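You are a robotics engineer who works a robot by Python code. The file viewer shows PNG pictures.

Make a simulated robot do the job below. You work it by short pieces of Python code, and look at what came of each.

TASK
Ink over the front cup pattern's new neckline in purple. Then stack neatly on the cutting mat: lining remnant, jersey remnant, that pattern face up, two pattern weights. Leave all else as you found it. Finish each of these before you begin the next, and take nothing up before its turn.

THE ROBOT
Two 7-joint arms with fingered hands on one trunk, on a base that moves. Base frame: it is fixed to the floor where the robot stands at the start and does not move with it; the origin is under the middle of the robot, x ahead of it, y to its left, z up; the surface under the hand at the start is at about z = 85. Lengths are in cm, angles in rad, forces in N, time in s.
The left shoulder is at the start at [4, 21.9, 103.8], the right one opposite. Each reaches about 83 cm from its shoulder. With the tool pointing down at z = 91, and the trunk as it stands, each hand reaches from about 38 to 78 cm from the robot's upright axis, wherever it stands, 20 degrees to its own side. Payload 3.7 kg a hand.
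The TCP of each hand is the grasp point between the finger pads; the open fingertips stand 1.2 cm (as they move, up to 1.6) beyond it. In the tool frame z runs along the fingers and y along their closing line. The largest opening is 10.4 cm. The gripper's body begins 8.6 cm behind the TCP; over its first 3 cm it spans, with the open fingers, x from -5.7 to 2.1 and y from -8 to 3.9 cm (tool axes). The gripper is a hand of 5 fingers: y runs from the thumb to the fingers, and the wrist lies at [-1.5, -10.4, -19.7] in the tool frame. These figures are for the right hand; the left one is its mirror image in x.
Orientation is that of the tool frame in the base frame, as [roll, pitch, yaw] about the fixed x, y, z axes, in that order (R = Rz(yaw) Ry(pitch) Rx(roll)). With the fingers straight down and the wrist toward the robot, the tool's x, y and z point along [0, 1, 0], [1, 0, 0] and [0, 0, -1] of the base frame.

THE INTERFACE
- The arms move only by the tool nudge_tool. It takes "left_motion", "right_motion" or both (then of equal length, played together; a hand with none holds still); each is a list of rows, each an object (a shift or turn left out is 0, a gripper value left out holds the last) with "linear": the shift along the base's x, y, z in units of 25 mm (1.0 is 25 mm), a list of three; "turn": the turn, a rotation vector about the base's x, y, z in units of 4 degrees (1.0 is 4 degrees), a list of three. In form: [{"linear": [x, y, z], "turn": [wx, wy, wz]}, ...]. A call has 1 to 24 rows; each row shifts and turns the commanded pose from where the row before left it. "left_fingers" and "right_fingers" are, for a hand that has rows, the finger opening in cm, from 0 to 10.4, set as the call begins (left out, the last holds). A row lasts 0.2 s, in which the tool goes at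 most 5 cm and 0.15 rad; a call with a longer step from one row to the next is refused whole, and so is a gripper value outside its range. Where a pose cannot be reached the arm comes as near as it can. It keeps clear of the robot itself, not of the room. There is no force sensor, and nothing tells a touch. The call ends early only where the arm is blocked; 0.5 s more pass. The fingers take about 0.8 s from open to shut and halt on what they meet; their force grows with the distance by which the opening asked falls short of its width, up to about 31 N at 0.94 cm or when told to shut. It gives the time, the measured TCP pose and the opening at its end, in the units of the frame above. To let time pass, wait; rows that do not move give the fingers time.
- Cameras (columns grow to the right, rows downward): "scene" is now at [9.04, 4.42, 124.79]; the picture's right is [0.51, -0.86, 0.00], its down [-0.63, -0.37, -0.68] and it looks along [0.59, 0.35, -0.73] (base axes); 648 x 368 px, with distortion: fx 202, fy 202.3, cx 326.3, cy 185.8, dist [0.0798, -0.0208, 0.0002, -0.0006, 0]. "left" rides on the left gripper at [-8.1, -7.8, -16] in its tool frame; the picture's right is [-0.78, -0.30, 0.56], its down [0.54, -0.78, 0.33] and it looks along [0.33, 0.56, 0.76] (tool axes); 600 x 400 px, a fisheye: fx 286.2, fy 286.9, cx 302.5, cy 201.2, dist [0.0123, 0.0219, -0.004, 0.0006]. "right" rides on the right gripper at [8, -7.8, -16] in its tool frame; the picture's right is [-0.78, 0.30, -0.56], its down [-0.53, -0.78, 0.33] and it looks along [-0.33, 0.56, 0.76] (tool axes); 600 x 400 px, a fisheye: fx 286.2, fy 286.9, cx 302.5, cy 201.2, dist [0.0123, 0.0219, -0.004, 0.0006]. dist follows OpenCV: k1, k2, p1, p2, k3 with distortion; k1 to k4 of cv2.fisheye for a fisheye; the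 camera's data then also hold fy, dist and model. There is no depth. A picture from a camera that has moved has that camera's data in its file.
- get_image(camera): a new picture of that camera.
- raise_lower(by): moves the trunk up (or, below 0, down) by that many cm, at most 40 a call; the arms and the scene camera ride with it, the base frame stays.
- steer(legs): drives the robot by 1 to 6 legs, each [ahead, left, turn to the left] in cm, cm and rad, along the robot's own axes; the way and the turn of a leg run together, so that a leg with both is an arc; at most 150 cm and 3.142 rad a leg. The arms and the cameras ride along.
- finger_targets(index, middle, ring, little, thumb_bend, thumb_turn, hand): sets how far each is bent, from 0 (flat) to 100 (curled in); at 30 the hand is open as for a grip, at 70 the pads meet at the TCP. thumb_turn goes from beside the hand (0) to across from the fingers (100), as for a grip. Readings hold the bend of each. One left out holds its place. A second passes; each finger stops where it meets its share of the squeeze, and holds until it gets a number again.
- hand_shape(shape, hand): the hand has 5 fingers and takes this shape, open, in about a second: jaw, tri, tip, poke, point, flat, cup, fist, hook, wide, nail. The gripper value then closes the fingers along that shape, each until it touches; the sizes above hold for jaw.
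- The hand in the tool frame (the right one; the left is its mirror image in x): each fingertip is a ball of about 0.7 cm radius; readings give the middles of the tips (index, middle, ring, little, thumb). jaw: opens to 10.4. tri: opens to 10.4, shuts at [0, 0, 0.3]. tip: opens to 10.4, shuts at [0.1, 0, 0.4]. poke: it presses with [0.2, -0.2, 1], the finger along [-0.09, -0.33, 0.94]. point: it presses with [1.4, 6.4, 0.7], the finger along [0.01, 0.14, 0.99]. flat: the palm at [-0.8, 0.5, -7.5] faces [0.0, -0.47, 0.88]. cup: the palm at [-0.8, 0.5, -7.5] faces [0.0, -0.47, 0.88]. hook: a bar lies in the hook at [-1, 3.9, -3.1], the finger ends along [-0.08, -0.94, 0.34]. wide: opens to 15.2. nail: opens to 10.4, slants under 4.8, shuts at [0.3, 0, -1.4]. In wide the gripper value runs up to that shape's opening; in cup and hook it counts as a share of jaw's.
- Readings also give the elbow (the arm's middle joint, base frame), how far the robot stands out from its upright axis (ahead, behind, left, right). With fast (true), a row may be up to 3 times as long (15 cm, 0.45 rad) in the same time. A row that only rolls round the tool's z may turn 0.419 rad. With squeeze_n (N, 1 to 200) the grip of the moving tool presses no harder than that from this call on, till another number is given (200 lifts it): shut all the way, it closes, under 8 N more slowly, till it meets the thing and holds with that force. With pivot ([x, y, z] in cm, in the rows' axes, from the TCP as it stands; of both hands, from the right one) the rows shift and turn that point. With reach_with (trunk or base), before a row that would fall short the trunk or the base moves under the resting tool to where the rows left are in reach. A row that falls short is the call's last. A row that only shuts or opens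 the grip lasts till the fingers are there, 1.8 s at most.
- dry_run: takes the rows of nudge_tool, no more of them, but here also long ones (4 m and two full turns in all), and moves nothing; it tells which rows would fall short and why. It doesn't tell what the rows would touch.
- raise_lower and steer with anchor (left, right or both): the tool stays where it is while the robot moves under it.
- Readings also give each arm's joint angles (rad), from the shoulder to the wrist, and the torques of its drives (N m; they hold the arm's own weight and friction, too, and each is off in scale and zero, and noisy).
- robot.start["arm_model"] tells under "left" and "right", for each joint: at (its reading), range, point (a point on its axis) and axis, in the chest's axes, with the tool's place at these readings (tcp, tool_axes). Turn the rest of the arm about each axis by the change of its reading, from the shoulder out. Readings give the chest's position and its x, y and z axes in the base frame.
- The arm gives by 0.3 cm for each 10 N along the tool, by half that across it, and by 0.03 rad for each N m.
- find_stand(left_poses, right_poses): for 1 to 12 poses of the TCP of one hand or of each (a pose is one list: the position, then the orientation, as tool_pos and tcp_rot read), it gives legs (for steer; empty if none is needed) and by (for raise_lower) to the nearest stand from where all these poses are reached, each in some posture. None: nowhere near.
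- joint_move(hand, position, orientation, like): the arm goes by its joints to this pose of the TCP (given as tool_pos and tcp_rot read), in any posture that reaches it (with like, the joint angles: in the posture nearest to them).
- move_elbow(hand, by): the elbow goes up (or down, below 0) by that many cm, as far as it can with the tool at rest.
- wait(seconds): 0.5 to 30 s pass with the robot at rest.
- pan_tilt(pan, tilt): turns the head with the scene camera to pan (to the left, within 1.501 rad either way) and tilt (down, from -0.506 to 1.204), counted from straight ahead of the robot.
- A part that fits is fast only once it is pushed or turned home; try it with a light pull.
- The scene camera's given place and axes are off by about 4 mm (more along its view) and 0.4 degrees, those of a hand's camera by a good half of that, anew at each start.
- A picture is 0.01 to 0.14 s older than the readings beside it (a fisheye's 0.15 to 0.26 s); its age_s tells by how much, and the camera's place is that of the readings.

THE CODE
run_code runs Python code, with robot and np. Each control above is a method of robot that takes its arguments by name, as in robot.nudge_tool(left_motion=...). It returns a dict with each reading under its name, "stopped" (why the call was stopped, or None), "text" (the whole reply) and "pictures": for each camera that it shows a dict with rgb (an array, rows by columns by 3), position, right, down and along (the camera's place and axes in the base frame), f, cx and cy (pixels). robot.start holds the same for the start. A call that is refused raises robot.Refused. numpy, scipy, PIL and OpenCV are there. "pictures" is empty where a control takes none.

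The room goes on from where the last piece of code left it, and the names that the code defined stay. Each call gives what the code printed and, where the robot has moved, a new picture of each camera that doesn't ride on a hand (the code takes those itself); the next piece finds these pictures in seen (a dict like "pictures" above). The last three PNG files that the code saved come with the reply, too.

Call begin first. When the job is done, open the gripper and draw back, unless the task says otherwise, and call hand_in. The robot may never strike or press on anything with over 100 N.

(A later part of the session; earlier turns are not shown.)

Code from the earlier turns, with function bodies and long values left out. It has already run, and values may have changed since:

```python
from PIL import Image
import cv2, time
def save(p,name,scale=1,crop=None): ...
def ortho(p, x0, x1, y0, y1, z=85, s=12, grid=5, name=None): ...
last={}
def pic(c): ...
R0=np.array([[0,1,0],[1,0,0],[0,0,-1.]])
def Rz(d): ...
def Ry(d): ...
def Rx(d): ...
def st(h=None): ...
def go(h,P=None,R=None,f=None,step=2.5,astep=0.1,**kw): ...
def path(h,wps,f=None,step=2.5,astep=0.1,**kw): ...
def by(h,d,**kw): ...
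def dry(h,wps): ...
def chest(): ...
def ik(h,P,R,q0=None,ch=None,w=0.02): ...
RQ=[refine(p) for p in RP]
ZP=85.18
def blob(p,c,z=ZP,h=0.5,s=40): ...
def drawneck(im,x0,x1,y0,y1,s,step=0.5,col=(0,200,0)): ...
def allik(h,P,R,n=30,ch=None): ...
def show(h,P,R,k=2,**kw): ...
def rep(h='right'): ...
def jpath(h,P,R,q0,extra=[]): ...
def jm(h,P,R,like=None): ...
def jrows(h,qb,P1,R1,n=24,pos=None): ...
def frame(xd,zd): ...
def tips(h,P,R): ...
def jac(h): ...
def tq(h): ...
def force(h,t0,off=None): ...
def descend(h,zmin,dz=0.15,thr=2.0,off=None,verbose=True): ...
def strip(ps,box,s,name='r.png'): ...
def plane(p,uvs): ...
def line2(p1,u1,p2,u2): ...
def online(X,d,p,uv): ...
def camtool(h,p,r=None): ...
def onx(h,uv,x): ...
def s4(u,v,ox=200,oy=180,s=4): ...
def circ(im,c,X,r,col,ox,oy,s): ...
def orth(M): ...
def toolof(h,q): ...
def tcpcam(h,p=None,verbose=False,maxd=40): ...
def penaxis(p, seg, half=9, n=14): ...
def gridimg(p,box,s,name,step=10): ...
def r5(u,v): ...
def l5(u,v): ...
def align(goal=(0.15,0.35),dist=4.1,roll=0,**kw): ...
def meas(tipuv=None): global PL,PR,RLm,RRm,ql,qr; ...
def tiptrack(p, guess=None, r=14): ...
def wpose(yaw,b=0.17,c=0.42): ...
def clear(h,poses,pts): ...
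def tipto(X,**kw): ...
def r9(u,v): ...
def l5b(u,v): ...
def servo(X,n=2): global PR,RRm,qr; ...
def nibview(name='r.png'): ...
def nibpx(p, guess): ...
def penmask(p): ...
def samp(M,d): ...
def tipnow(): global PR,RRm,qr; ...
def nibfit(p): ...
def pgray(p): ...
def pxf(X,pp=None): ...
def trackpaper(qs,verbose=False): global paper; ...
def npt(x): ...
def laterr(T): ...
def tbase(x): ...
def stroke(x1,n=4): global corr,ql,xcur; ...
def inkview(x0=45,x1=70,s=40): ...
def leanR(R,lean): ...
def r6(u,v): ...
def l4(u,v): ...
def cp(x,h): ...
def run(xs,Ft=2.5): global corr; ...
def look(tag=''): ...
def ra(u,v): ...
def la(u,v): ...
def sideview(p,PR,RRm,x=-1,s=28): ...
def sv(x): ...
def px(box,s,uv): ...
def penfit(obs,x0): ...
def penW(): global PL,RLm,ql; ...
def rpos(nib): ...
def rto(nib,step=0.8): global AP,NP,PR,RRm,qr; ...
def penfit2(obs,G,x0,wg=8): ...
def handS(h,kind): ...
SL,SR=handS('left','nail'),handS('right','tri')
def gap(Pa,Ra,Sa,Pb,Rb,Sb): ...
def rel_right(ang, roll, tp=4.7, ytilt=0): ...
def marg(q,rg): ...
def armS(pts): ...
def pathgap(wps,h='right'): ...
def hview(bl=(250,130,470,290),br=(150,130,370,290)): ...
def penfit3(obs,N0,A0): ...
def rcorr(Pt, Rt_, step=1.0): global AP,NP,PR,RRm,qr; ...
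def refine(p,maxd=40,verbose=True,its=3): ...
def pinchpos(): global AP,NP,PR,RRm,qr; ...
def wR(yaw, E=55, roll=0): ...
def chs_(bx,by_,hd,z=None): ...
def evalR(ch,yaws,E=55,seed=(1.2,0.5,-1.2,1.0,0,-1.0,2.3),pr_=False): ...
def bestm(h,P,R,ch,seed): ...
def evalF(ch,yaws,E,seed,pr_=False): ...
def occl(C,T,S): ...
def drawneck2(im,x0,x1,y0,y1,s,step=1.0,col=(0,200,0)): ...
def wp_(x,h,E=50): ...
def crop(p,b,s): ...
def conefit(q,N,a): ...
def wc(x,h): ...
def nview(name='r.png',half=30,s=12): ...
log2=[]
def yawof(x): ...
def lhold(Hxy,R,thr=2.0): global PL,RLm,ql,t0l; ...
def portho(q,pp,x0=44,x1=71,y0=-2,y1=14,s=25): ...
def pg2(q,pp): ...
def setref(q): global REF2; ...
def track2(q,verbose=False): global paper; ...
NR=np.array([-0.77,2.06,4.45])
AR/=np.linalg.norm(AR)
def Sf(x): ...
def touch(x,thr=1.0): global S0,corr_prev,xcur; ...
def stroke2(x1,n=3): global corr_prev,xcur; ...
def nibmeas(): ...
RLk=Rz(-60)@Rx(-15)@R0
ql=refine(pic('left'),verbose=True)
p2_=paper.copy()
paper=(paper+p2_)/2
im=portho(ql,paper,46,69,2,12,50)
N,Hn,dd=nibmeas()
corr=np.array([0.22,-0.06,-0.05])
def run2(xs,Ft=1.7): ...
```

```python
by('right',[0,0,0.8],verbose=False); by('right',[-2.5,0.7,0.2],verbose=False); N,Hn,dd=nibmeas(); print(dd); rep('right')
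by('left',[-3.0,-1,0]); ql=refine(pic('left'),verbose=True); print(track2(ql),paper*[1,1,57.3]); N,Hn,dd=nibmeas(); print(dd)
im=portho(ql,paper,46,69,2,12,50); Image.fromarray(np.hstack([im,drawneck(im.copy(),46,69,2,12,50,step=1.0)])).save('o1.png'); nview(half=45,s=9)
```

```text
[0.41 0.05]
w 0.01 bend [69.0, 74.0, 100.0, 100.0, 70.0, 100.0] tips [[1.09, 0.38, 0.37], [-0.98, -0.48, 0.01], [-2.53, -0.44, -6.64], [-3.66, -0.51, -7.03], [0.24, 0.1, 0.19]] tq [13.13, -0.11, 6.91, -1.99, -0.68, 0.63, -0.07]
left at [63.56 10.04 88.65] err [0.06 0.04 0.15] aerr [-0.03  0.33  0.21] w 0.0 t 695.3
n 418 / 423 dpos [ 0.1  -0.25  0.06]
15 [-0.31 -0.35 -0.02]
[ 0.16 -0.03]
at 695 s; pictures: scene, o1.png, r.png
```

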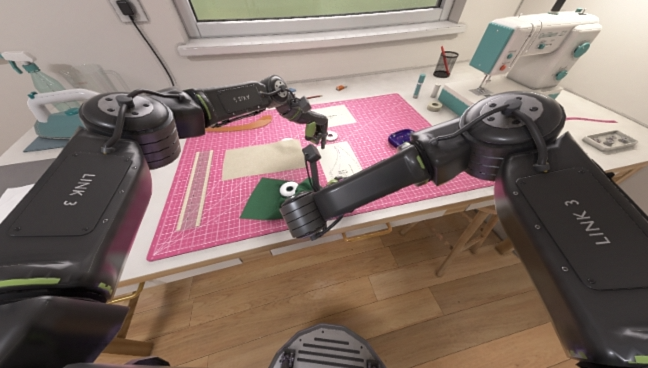

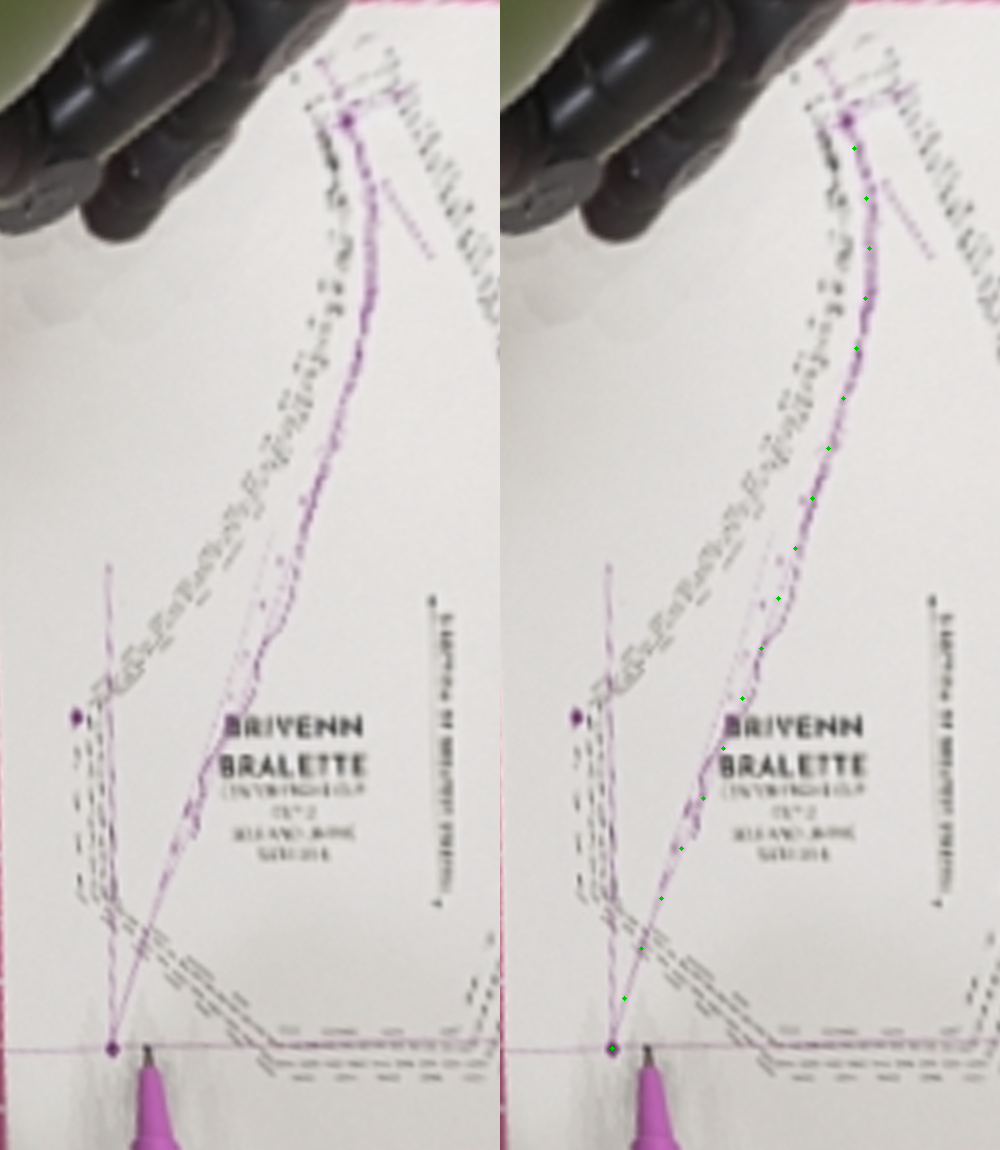

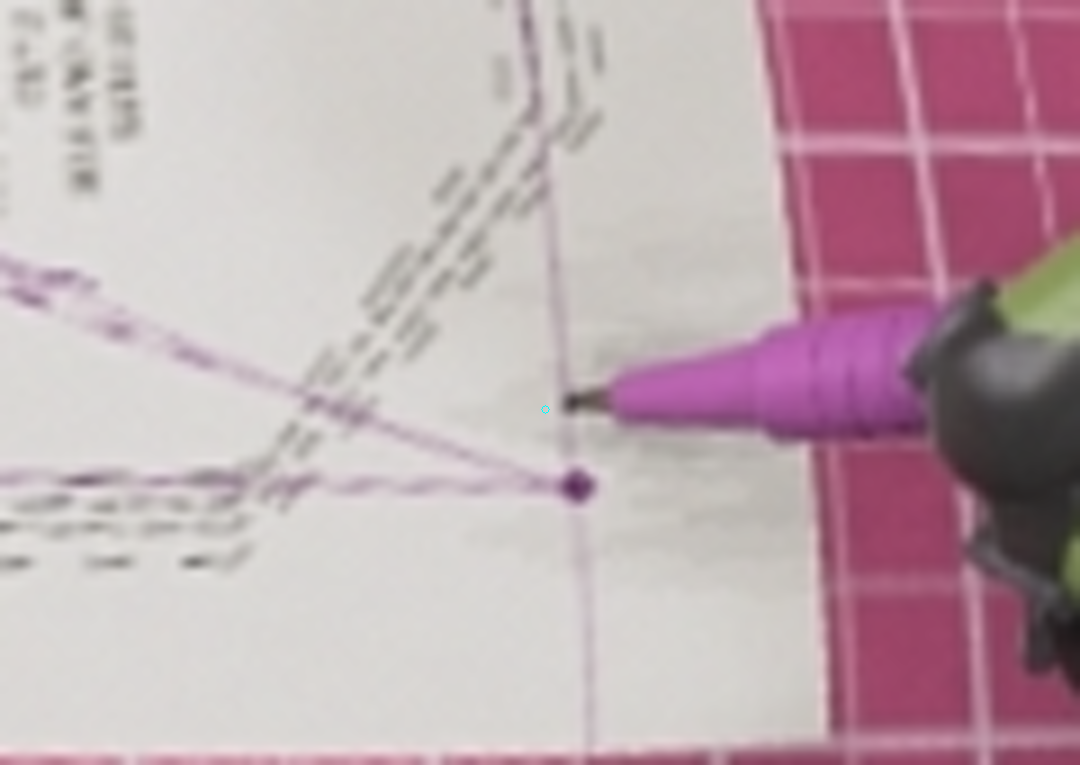

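```python
NR=NR+0.18*AR; setref(ql)
corr=np.array([0.16,-0.08,-0.08]); touch(52.8)
run2([52.3,51.8,51.2,50.6,50.0,49.4,48.9,48.4,47.95],Ft=1.8); nview(half=45,s=9)
```

```text
hover err [-0.05 -0.02  0.17] defl [-0.04  0.06] S0 -0.07
  corr [ 0.19 -0.06  0.14] nom [-0.04 -0.01  0.24] seen [-0.05 -0.1 ] defl [-0.04 -0.02] S 0.2
  corr [ 0.19 -0.06  0.04] nom [0.   0.06 0.16] seen [-0.01 -0.  ] defl [-0.02 -0.02] S 0.3
  corr [ 0.19 -0.06 -0.06] nom [0.   0.04 0.05] seen [0. 0.] defl [-0.01 -0.03] S 1.0
x 52.3 at 52.52 lat 0.06 (nom -0.02) nomz 0.01 defl [0.02 0.12] S 2.8 paper [-0.31 -0.35 -0.05] 18 corr [ 0.19 -0.08 -0.08] Fl -1.4
x 51.8 at 52.06 lat 0.07 (nom 0.00) nomz -0.01 defl [0.03 0.1 ] S 1.9 paper [-0.32 -0.35  0.03] 18 corr [ 0.19 -0.09 -0.06] Fl -1.0
x 51.2 at 51.42 lat 0.09 (nom 0.04) nomz -0.02 defl [-0.02  0.05] S 1.9 paper [-0.32 -0.35 -0.  ] 19 corr [ 0.19 -0.11 -0.05] Fl -0.6
x 50.6 at 50.72 lat 0.03 (nom -0.05) nomz 0.01 defl [0.08 0.15] S 1.0 paper [-0.32 -0.35 -0.06] 19 corr [ 0.19 -0.15 -0.05] Fl -1.2
x 50.0 at 50.18 lat -0.01 (nom -0.09) nomz -0.01 defl [-0.03  0.07] S 1.4 paper [-0.32 -0.34 -0.02] 19 corr [ 0.19 -0.14 -0.07] Fl -0.7
x 49.4 at 49.60 lat 0.01 (nom -0.07) nomz -0.00 defl [0.03 0.11] S 1.3 paper [-0.35 -0.34 -0.08] 19 corr [ 0.19 -0.12 -0.08] Fl -0.9
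x 48.9 at 49.14 lat 0.07 (nom -0.02) nomz -0.03 defl [0.02 0.1 ] S 1.8 paper [-0.34 -0.33 -0.16] 19 corr [ 0.19 -0.11 -0.09] Fl -0.7
x 48.4 at 48.54 lat -0.01 (nom -0.08) nomz -0.00 defl [0.08 0.1 ] S 2.0 paper [-0.34 -0.33 -0.15] 19 corr [ 0.19 -0.13 -0.09] Fl -0.8
x 48.0 at 48.12 lat 0.00 (nom -0.07) nomz -0.00 defl [-0.    0.08] S 1.1 paper [-0.35 -0.33 -0.15] 18 corr [ 0.19 -0.11 -0.09] Fl -1.2
at 707 s; pictures: scene, r.png
```

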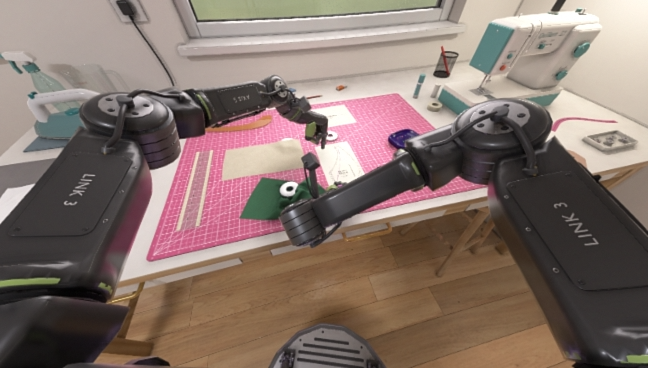

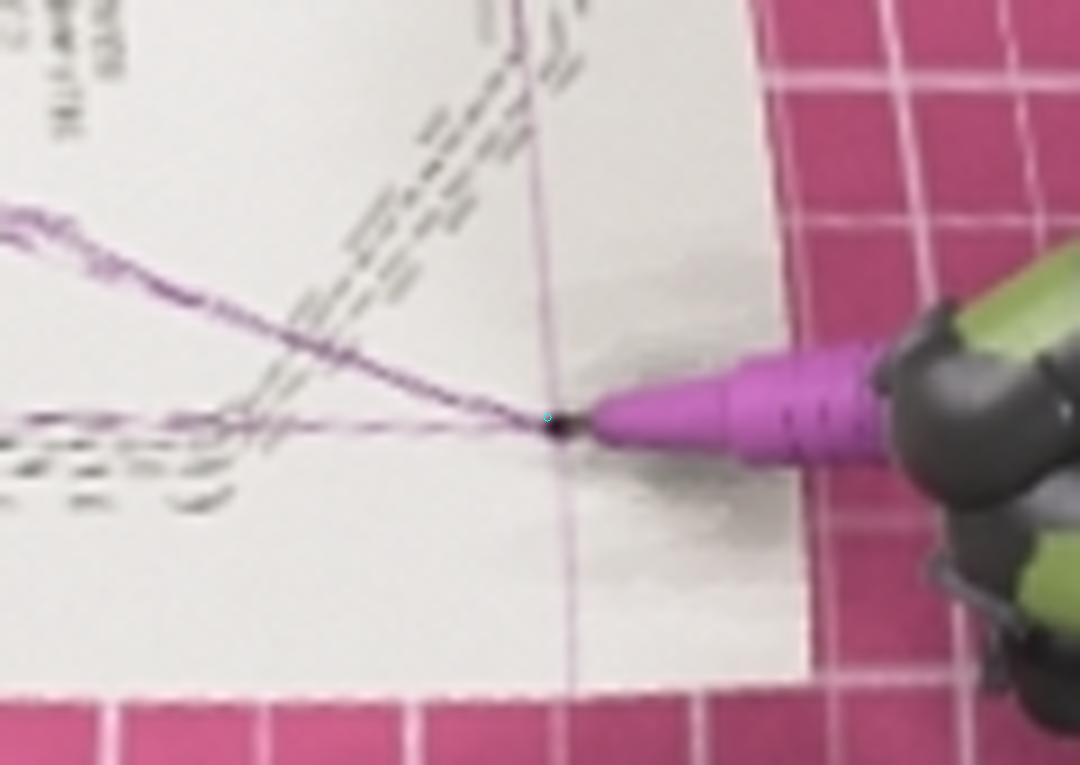

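```python
by('right',[0,0,0.8],verbose=False); by('right',[0,0,0.7],verbose=False)
by('left',[2.0,1.5,0],verbose=False)
path('right',[wc(x,1.6) for x in np.arange(49,58.3,1.0)],verbose=False)
ql=refine(pic('left'),verbose=True); print(track2(ql),paper*[1,1,57.3])
corr=np.array([0.17,-0.08,-0.08]); touch(57.75,thr=0.8)
run2([57.3,56.8,56.3,55.8,55.3,54.8,54.3,53.8,53.3],Ft=1.6); nview(half=45,s=9)
```

```text
n 360 / 371 dpos [-0.02 -0.03 -0.11]
12 [-0.34 -0.33 -0.09]
hover err [ 0.01  0.05 -0.01] defl [-0.1  0.1] S0 -0.05
  corr [ 0.16 -0.11  0.23] nom [-0.02  0.06  0.26] seen [-0.01  0.03] defl [-0.07  0.11] S 0.2
  corr [ 0.16 -0.11  0.13] nom [-0.07  0.05  0.18] seen [-0.02  0.05] defl [-0.11  0.09] S 0.0
  corr [ 0.16 -0.11  0.03] nom [-0.07  0.03  0.15] seen [-0.02  0.06] defl [-0.11  0.1 ] S -0.0
  corr [ 0.16 -0.11 -0.07] nom [-0.05 -0.    0.  ] seen [0.02 0.08] defl [-0.13  0.07] S 1.7
x 57.3 at 57.42 lat 0.06 (nom 0.00) nomz 0.05 defl [-0.04  0.1 ] S 3.1 paper [-0.36 -0.32 -0.08] 13 corr [ 0.16 -0.14 -0.07] Fl -1.1
x 56.8 at 56.86 lat 0.04 (nom 0.03) nomz 0.08 defl [0.02 0.08] S 2.8 paper [-0.38 -0.34  0.02] 14 corr [ 0.16 -0.15 -0.03] Fl -0.7
x 56.3 at 56.50 lat -0.06 (nom -0.03) nomz 0.07 defl [0.1  0.08] S 2.9 paper [-0.38 -0.34  0.08] 14 corr [ 0.16 -0.17 -0.  ] Fl -0.8
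x 55.8 at 55.82 lat -0.11 (nom -0.07) nomz 0.06 defl [0.06 0.02] S 2.4 paper [-0.39 -0.34  0.01] 12 corr [ 0.16 -0.15  0.03] Fl -0.5
x 55.3 at 55.20 lat 0.06 (nom 0.07) nomz 0.13 defl [0.08 0.13] S 2.2 paper [-0.39 -0.34 -0.03] 12 corr [ 0.16 -0.1   0.05] Fl -0.5
x 54.8 at 54.66 lat 0.13 (nom -0.03) nomz 0.15 defl [0.09 0.39] S 2.5 paper [-0.39 -0.32 -0.14] 13 corr [ 0.16 -0.14  0.06] Fl -0.9
x 54.3 at 54.02 lat 0.13 (nom -0.04) nomz 0.17 defl [0.13 0.43] S 0.6 paper [-0.39 -0.32 -0.13] 15 corr [ 0.16 -0.17  0.09] Fl -0.5
x 53.8 at 53.64 lat 0.18 (nom -0.06) nomz 0.08 defl [0.03 0.41] S 0.5 paper [-0.39 -0.32 -0.15] 15 corr [ 0.16 -0.2   0.06] Fl -1.0
x 53.3 at 53.18 lat 0.12 (nom -0.06) nomz 0.16 defl [0.22 0.49] S 3.2 paper [-0.46 -0.32  0.04] 14 corr [ 0.16 -0.24  0.03] Fl -0.5
halt
at 725 s; pictures: scene, r.png
```

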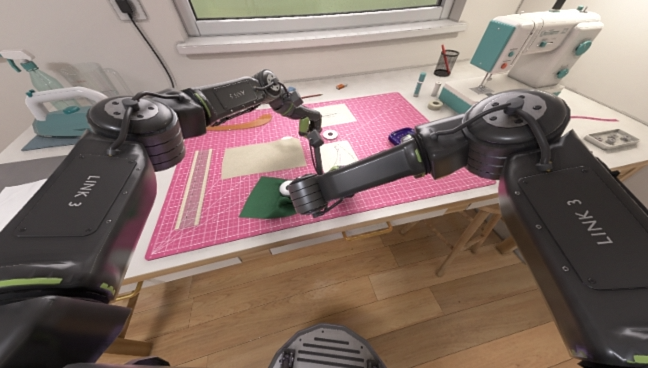

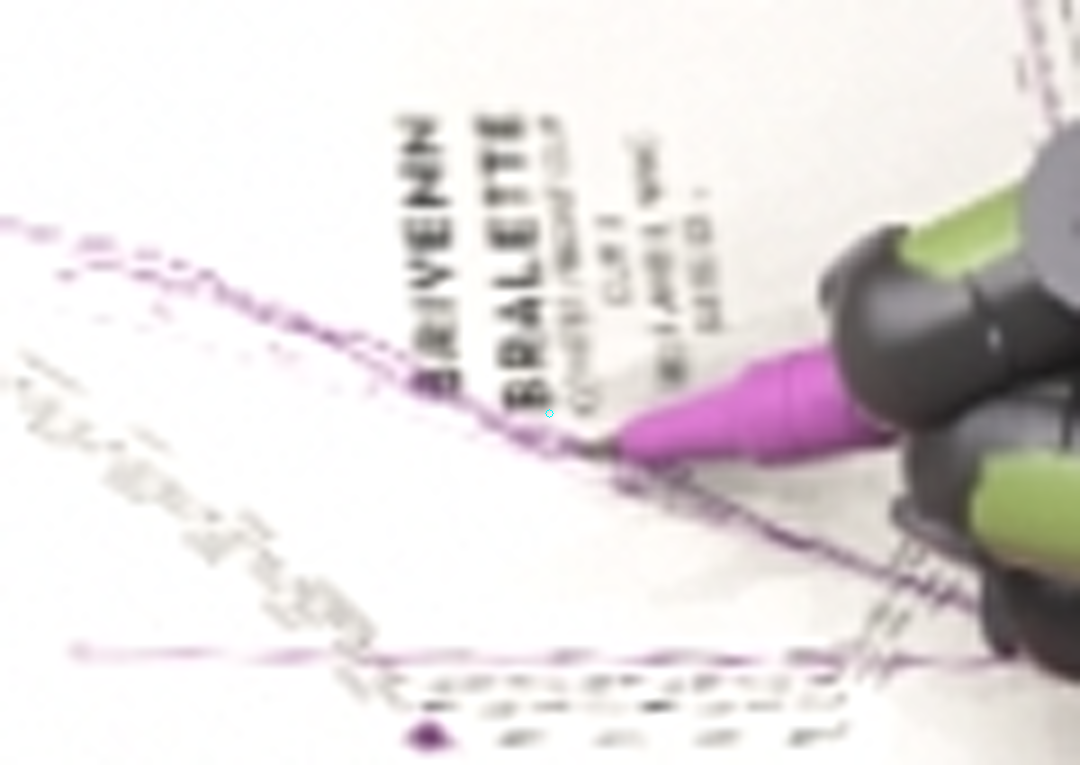

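```python
by('right',[0,0,1.0],verbose=False); by('right',[0,0,2],verbose=False); rep('right')
go('right',np.array([56,-8,94])-wR(0,50)@NR,wR(0,50),step=1.5)
CQ=[]
RLc=Rz(-70)@Ry(-10)@Rx(0)@R0
for P in ([68,4.5,88.5],[62,4,88.5],[57,4,88.5]):
    go('left',P,RLc,step=1.5,astep=0.07,verbose=False); q_=refine(pic('left'),verbose=True); print(track2(q_),paper*[1,1,57.3],q_['position']); CQ.append((q_,paper.copy()))
ims=[portho(q_,pp,46,69,2,12,55) for q_,pp in CQ]; Image.fromarray(np.hstack(ims)).save('o1.png')
```

```text
w 0.01 bend [65.0, 74.0, 100.0, 100.0, 70.0, 100.0] tips [[1.06, 0.46, 0.49], [-1.01, -0.69, -0.14], [-2.53, -0.44, -6.64], [-3.66, -0.51, -7.03], [0.28, -0.06, 0.23]] tq [14.3, 0.93, 7.05, -2.22, -0.82, 0.63, -0.07]
right at [52.64 -7.26 97.75] err [-0.19 -0.38  0.34] aerr [-0.32 -0.08  0.05] w 0.01 t 729.4
n 405 / 419 dpos [ 0.05 -0.05 -0.1 ]
14 [-0.45 -0.32  0.01] [ 57.08  11.49 103.04]
n 389 / 406 dpos [ 0.23 -0.35  0.01]
13 [-0.45 -0.32  0.03] [ 51.14  10.87 102.88]
n 379 / 397 dpos [ 0.13 -0.32 -0.15]
12 [-0.45 -0.33  0.08] [ 46.06  10.93 102.96]
at 734 s; pictures: scene, o1.png
```

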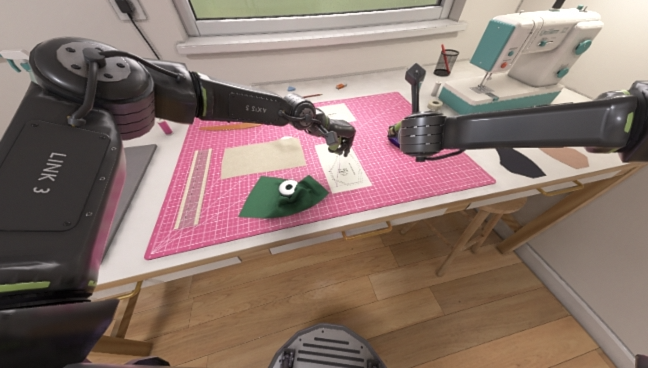

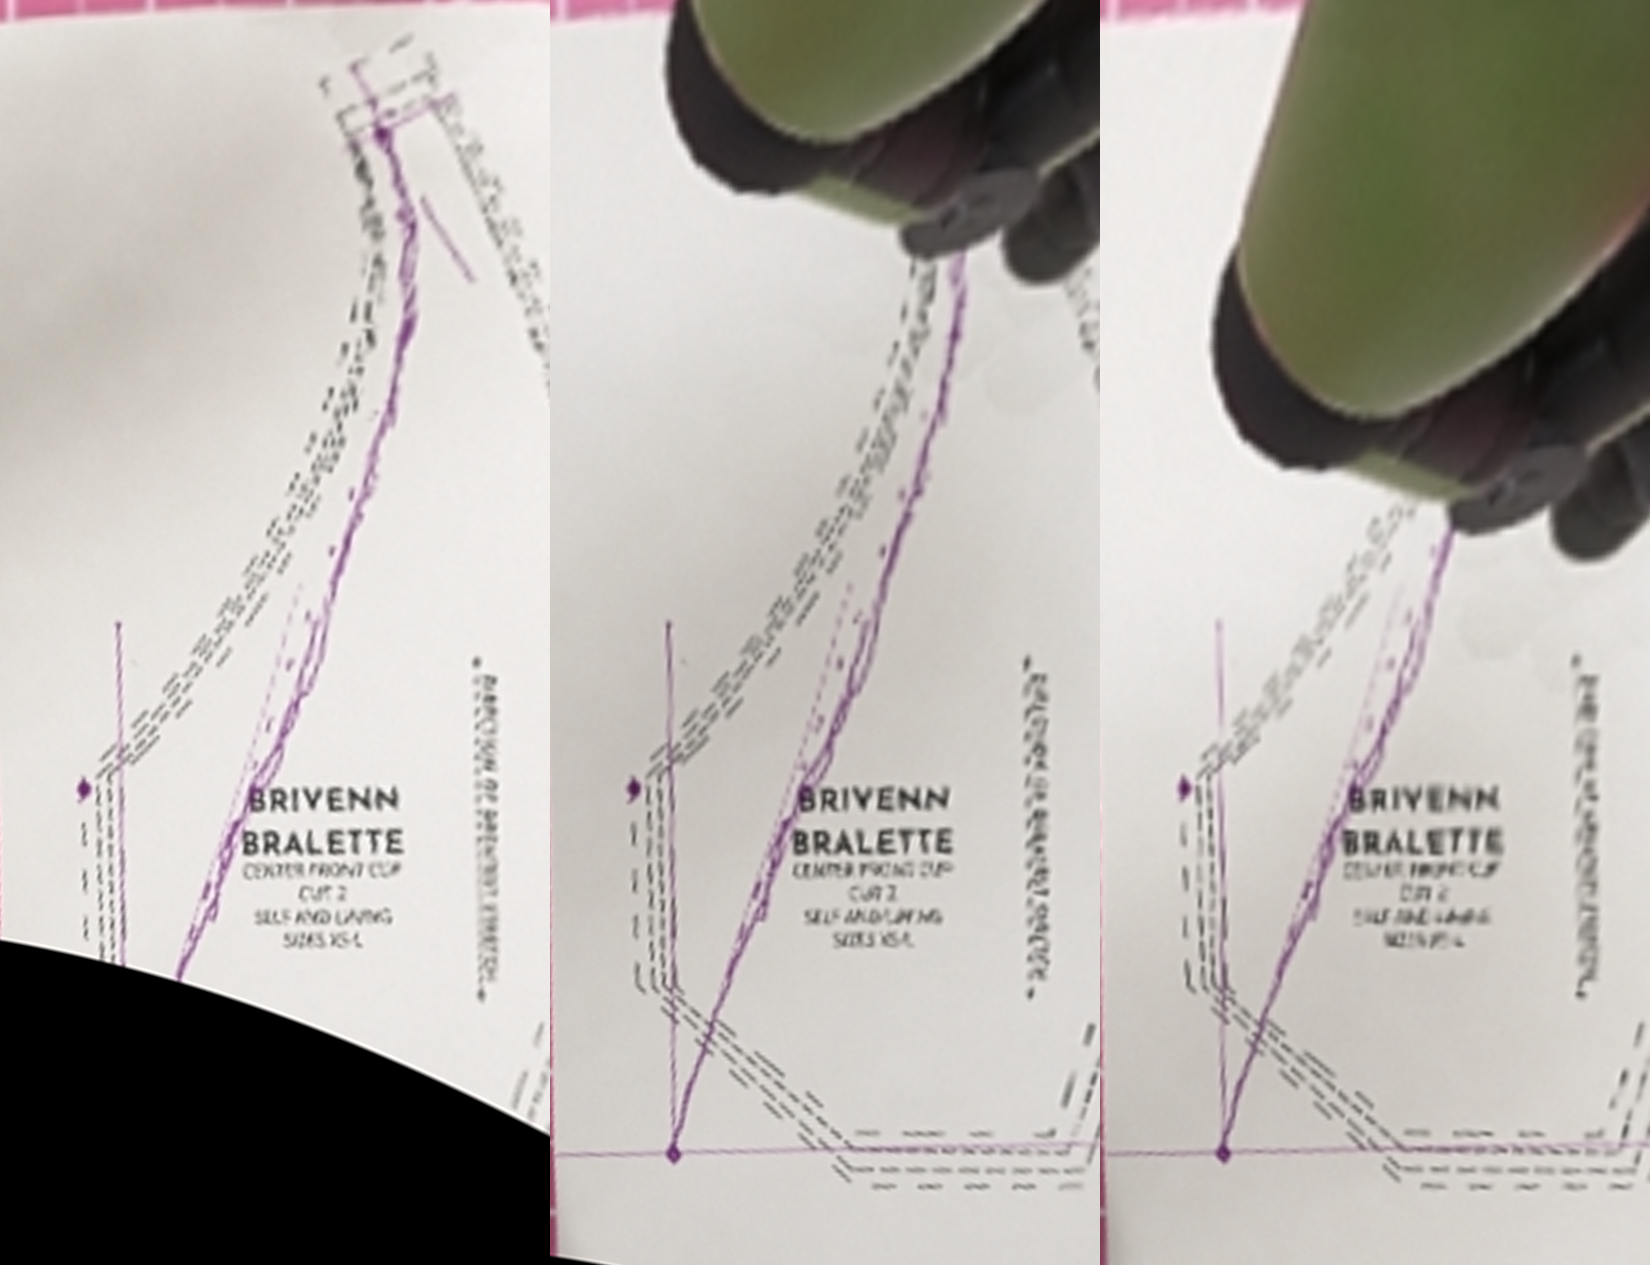

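```python
ims=[ortho(q_,46,69,3,11,z=ZP,s=55,grid=0) for q_ in RQ]
print([q_['position'].round(0) for q_ in RQ])
def enh(im):
    f=im.astype(np.float32); bg=cv2.GaussianBlur(cv2.dilate(f,np.ones((15,15))),(0,0),9); return np.clip(255-(1-f/bg)*255*2.2,0,255).astype(np.uint8)
Image.fromarray(np.hstack([enh(i) for i in ims[:4]])).save('o1.png')
Image.fromarray(np.hstack([enh(i) for i in ims[4:]]+[enh(portho(*CQ[0],46,69,3,11,55)),enh(portho(*CQ[1],46,69,3,11,55))])).save('o2.png')
```

```text
[array([ 48.,   5., 108.]), array([46., 13., 99.]), array([50., 12., 99.]), array([54., 11., 99.]), array([59., 10., 99.]), array([ 58.,  -2., 104.])]
code178:4: RuntimeWarning: invalid value encountered in divide
  f=im.astype(np.float32); bg=cv2.GaussianBlur(cv2.dilate(f,np.ones((15,15))),(0,0),9); return np.clip(255-(1-f/bg)*255*2.2,0,255).astype(np.uint8)
code178:4: RuntimeWarning: invalid value encountered in cast
  f=im.astype(np.float32); bg=cv2.GaussianBlur(cv2.dilate(f,np.ones((15,15))),(0,0),9); return np.clip(255-(1-f/bg)*255*2.2,0,255).astype(np.uint8)
at 734 s; pictures: o1.png, o2.png
```

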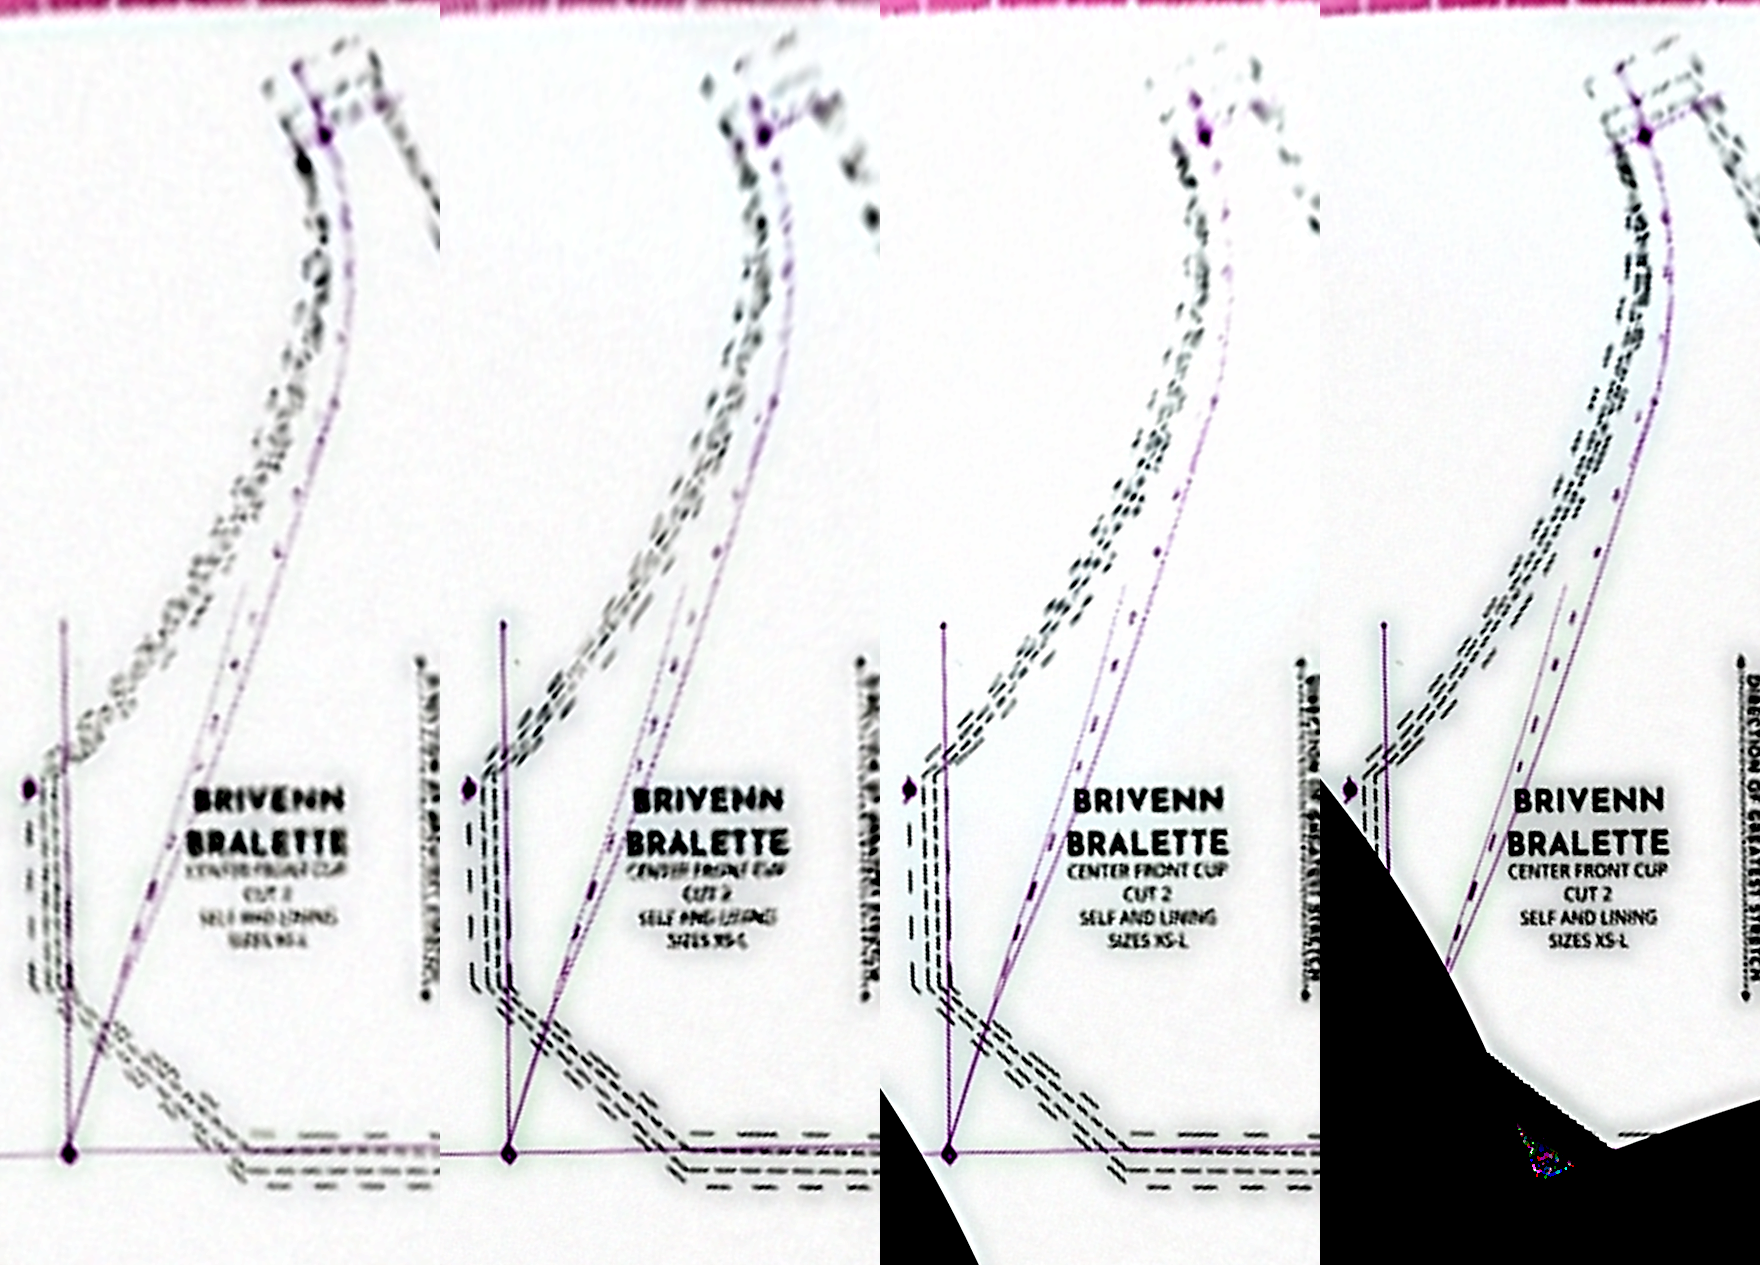

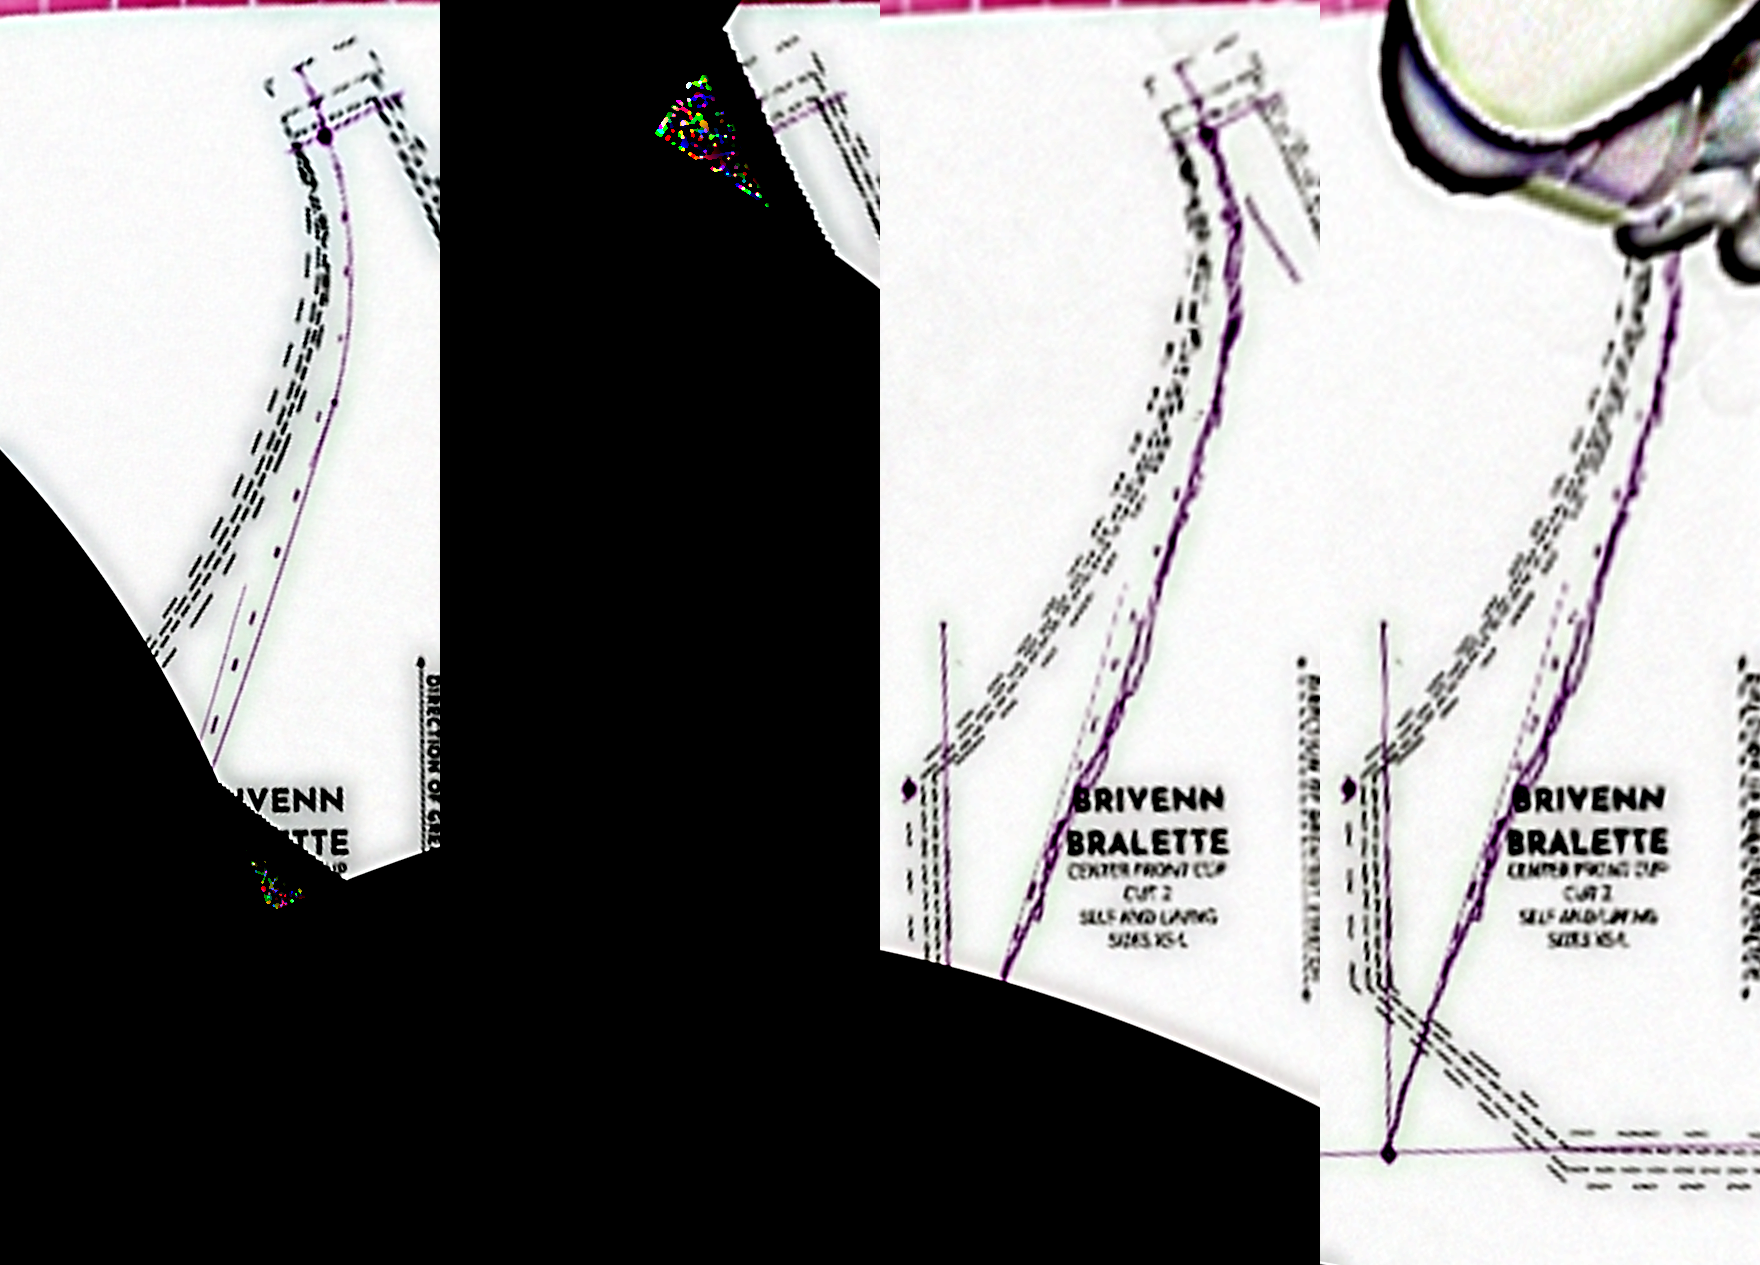

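```python
go('left',[55,10,100],None,step=2); go('left',[52,30,104],Rz(-70)@R0,step=2.5)
SRo=SR.copy(); SRo[[0,5],1]=2.7; SRo[8,1]=-2.8; SRo[0,0]=0.9
for E,roll in ((12,-120),(12,-130),(12,120),(12,130),(8,-130),(8,-140),(8,130),(8,140)):
    R=wR(0,E,roll); u=R[2]; hs=(SRo[:,:3]-NR)@u-SRo[:,3]; hn=0.35-hs.min()
    print(E,roll,'u',u,'nib h %.1f rear %.1f cam %.1f'%(hn,hn+16*AR@u,hn+(np.array([8,-7.8,-16])-NR)@u),'lowest',SRo[hs.argmin(),:3])
print(last['right_joint angles'])
```

```text
left at [ 55.07  10.05 100.2 ] err [0.07 0.05 0.2 ] aerr [0.03 0.25 0.11] w 0.0 t 736.2
left at [ 52.02  29.82 104.06] err [ 0.02 -0.18  0.06] aerr [ 0.03 -0.17 -0.23] w 0.0 t 739.0
12 -120 u [-0.44 -0.89 -0.13] nib h 2.4 rear 5.7 cam 10.0 lowest [ 0.8  3.7 -3.9]
12 -130 u [-0.57 -0.8  -0.18] nib h 2.1 rear 5.4 cam 8.5 lowest [ 0.8  3.7 -3.9]
12 120 u [-0.44  0.77 -0.47] nib h 4.0 rear 7.3 cam 2.2 lowest [  8.   -7.8 -16. ]
12 130 u [-0.57  0.67 -0.48] nib h 4.0 rear 7.3 cam 2.2 lowest [  8.   -7.8 -16. ]
8 -130 u [-0.59 -0.8  -0.11] nib h 2.6 rear 4.9 cam 7.5 lowest [ 0.8  3.7 -3.9]
8 -140 u [-0.71 -0.68 -0.16] nib h 2.2 rear 4.5 cam 5.9 lowest [ 0.8  3.7 -3.9]
8 130 u [-0.59  0.69 -0.42] nib h 5.7 rear 7.9 cam 2.1 lowest [  8.   -7.8 -16. ]
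8 140 u [-0.71  0.56 -0.42] nib h 5.5 rear 7.7 cam 2.2 lowest [  8.   -7.8 -16. ]
[1.977, 0.565, -2.066, 1.908, -2.372, 1.244, -0.11]
at 739 s; pictures: scene
```

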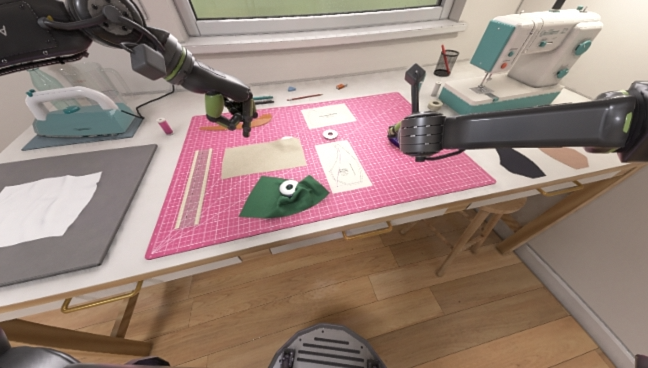

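```python
def wps_(seq): return [(np.array(n,float)-wR(y_,E,ro)@NR,wR(y_,E,ro)) for n,y_,E,ro in seq]
seq=[([60,-8,96],0,45,-30),([62,-8,96],0,40,-60),([64,-8,96],0,32,-90),([65,-8,96],0,22,-120),([65.5,-8.3,94],0,12,-143),([65.8,-8.3,87.3],0,9,-143)]
q=np.array(last['right_joint angles']); chn=chest()
for P,R in wps_(seq):
    q,e,pts=ik('right',P,R,q,chn,w=0.003); print(q,'e %.2f'%e,'elbow',pts[3],'wrist',pts[5],'low %.1f'%((P+SR[:,:3]@R.T)[:,2]-SR[:,3]).min(),'cam',P+R@[8,-7.8,-16])
dry('right',wps_(seq));
```

```text
[ 1.9   0.41 -1.91  1.63 -2.15  1.35  0.18] e 0.00 elbow [ 19.24 -17.51 118.19] wrist [ 40.96   1.46 112.74] low 96.8 cam [ 48.03  -5.21 116.81]
[ 1.82  0.35 -1.77  1.43 -1.99  1.37  0.48] e 0.00 elbow [ 20.97 -16.11 116.44] wrist [ 44.75   1.01 114.81] low 96.5 cam [ 48.62  -8.71 116.11]
[ 1.74  0.37 -1.64  1.31 -1.91  1.27  0.81] e 0.00 elbow [ 21.12 -16.6  114.27] wrist [ 46.45  -1.86 115.67] low 96.0 cam [ 47.28 -12.02 112.98]
[ 1.63  0.48 -1.49  1.37 -1.88  1.05  1.15] e 0.00 elbow [ 19.04 -19.51 111.  ] wrist [ 45.08  -6.38 114.26] low 95.3 cam [ 44.56 -14.25 107.27]
[ 1.43  0.61 -1.38  1.46 -1.93  0.74  1.38] e 0.00 elbow [ 15.88 -22.18 105.93] wrist [ 42.69 -10.5  108.4 ] low 92.8 cam [ 42.86 -15.15  98.94]
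[ 1.28  0.61 -1.4   1.43 -2.1   0.57  1.42] e 0.00 elbow [ 15.22 -21.8  101.84] wrist [ 42.27 -10.5  100.49] low 85.7 cam [ 42.93 -15.15  91.05]
every row is in reach
right fingertips at the last pose, as now bent (base frame): [[60.8, 12.5, 87.9], [60.6, 13.1, 90.2], [54.3, 13.8, 92.4], [54.0, 14.5, 93.4], [60.7, 12.8, 89.0]]
at 739 s; pictures: scene
```

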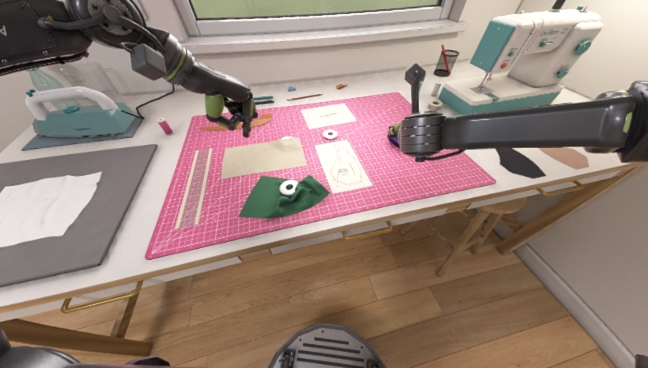

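```python
seq=[([60,-7.5,92],0,45,-30),([62,-7.5,92],0,40,-60),([64,-7.5,92],0,32,-90),([65,-8,92],0,22,-120),([65.5,-8.3,91],0,12,-143),([65.8,-8.3,89],0,9,-143)]
path('right',wps_(seq),step=1.2,astep=0.08); st('right'); rep('right')
go('left',[63,10,93],Rz(-70)@Ry(-35)@R0,step=2)
PR,RRm,qr=tcpcam('right',verbose=True); ql=refine(pic('left')); print(PR+RRm@NR); save(ql,'l.png',2); save(qr,'r.png',2)
```

```text
right at [61.16 -9.22 90.83] err [-0.18 -0.16  0.25] aerr [-0.32 -0.1   0.11] w 0.01 t 747.7
right [61.16 -9.22 90.83] rel [-88.22 -25.2   93.37] w 0.01 tri q [1.304, 0.627, -1.368, 1.466, -2.072, 0.618, 1.403] elbow [ 14.73 -22.11 102.45]
w 0.01 bend [68.0, 75.0, 100.0, 100.0, 70.0, 100.0] tips [[1.08, 0.29, 0.49], [-1.01, -0.69, -0.14], [-2.53, -0.44, -6.64], [-3.66, -0.51, -7.03], [0.26, -0.18, 0.31]] tq [16.26, 0.21, 8.58, 0.73, -0.22, -0.88, 0.1]
left at [63.16  9.84 92.88] err [ 0.16 -0.16 -0.12] aerr [-0.    0.06 -0.12] w 0.0 t 750.8
n 290 / 308 dpos [0.05 0.11 0.02]
n 260 / 267 dpos [ 0.01 -0.24  0.14]
[65.62 -8.43 89.25]
at 751 s; pictures: scene, l.png, r.png
```

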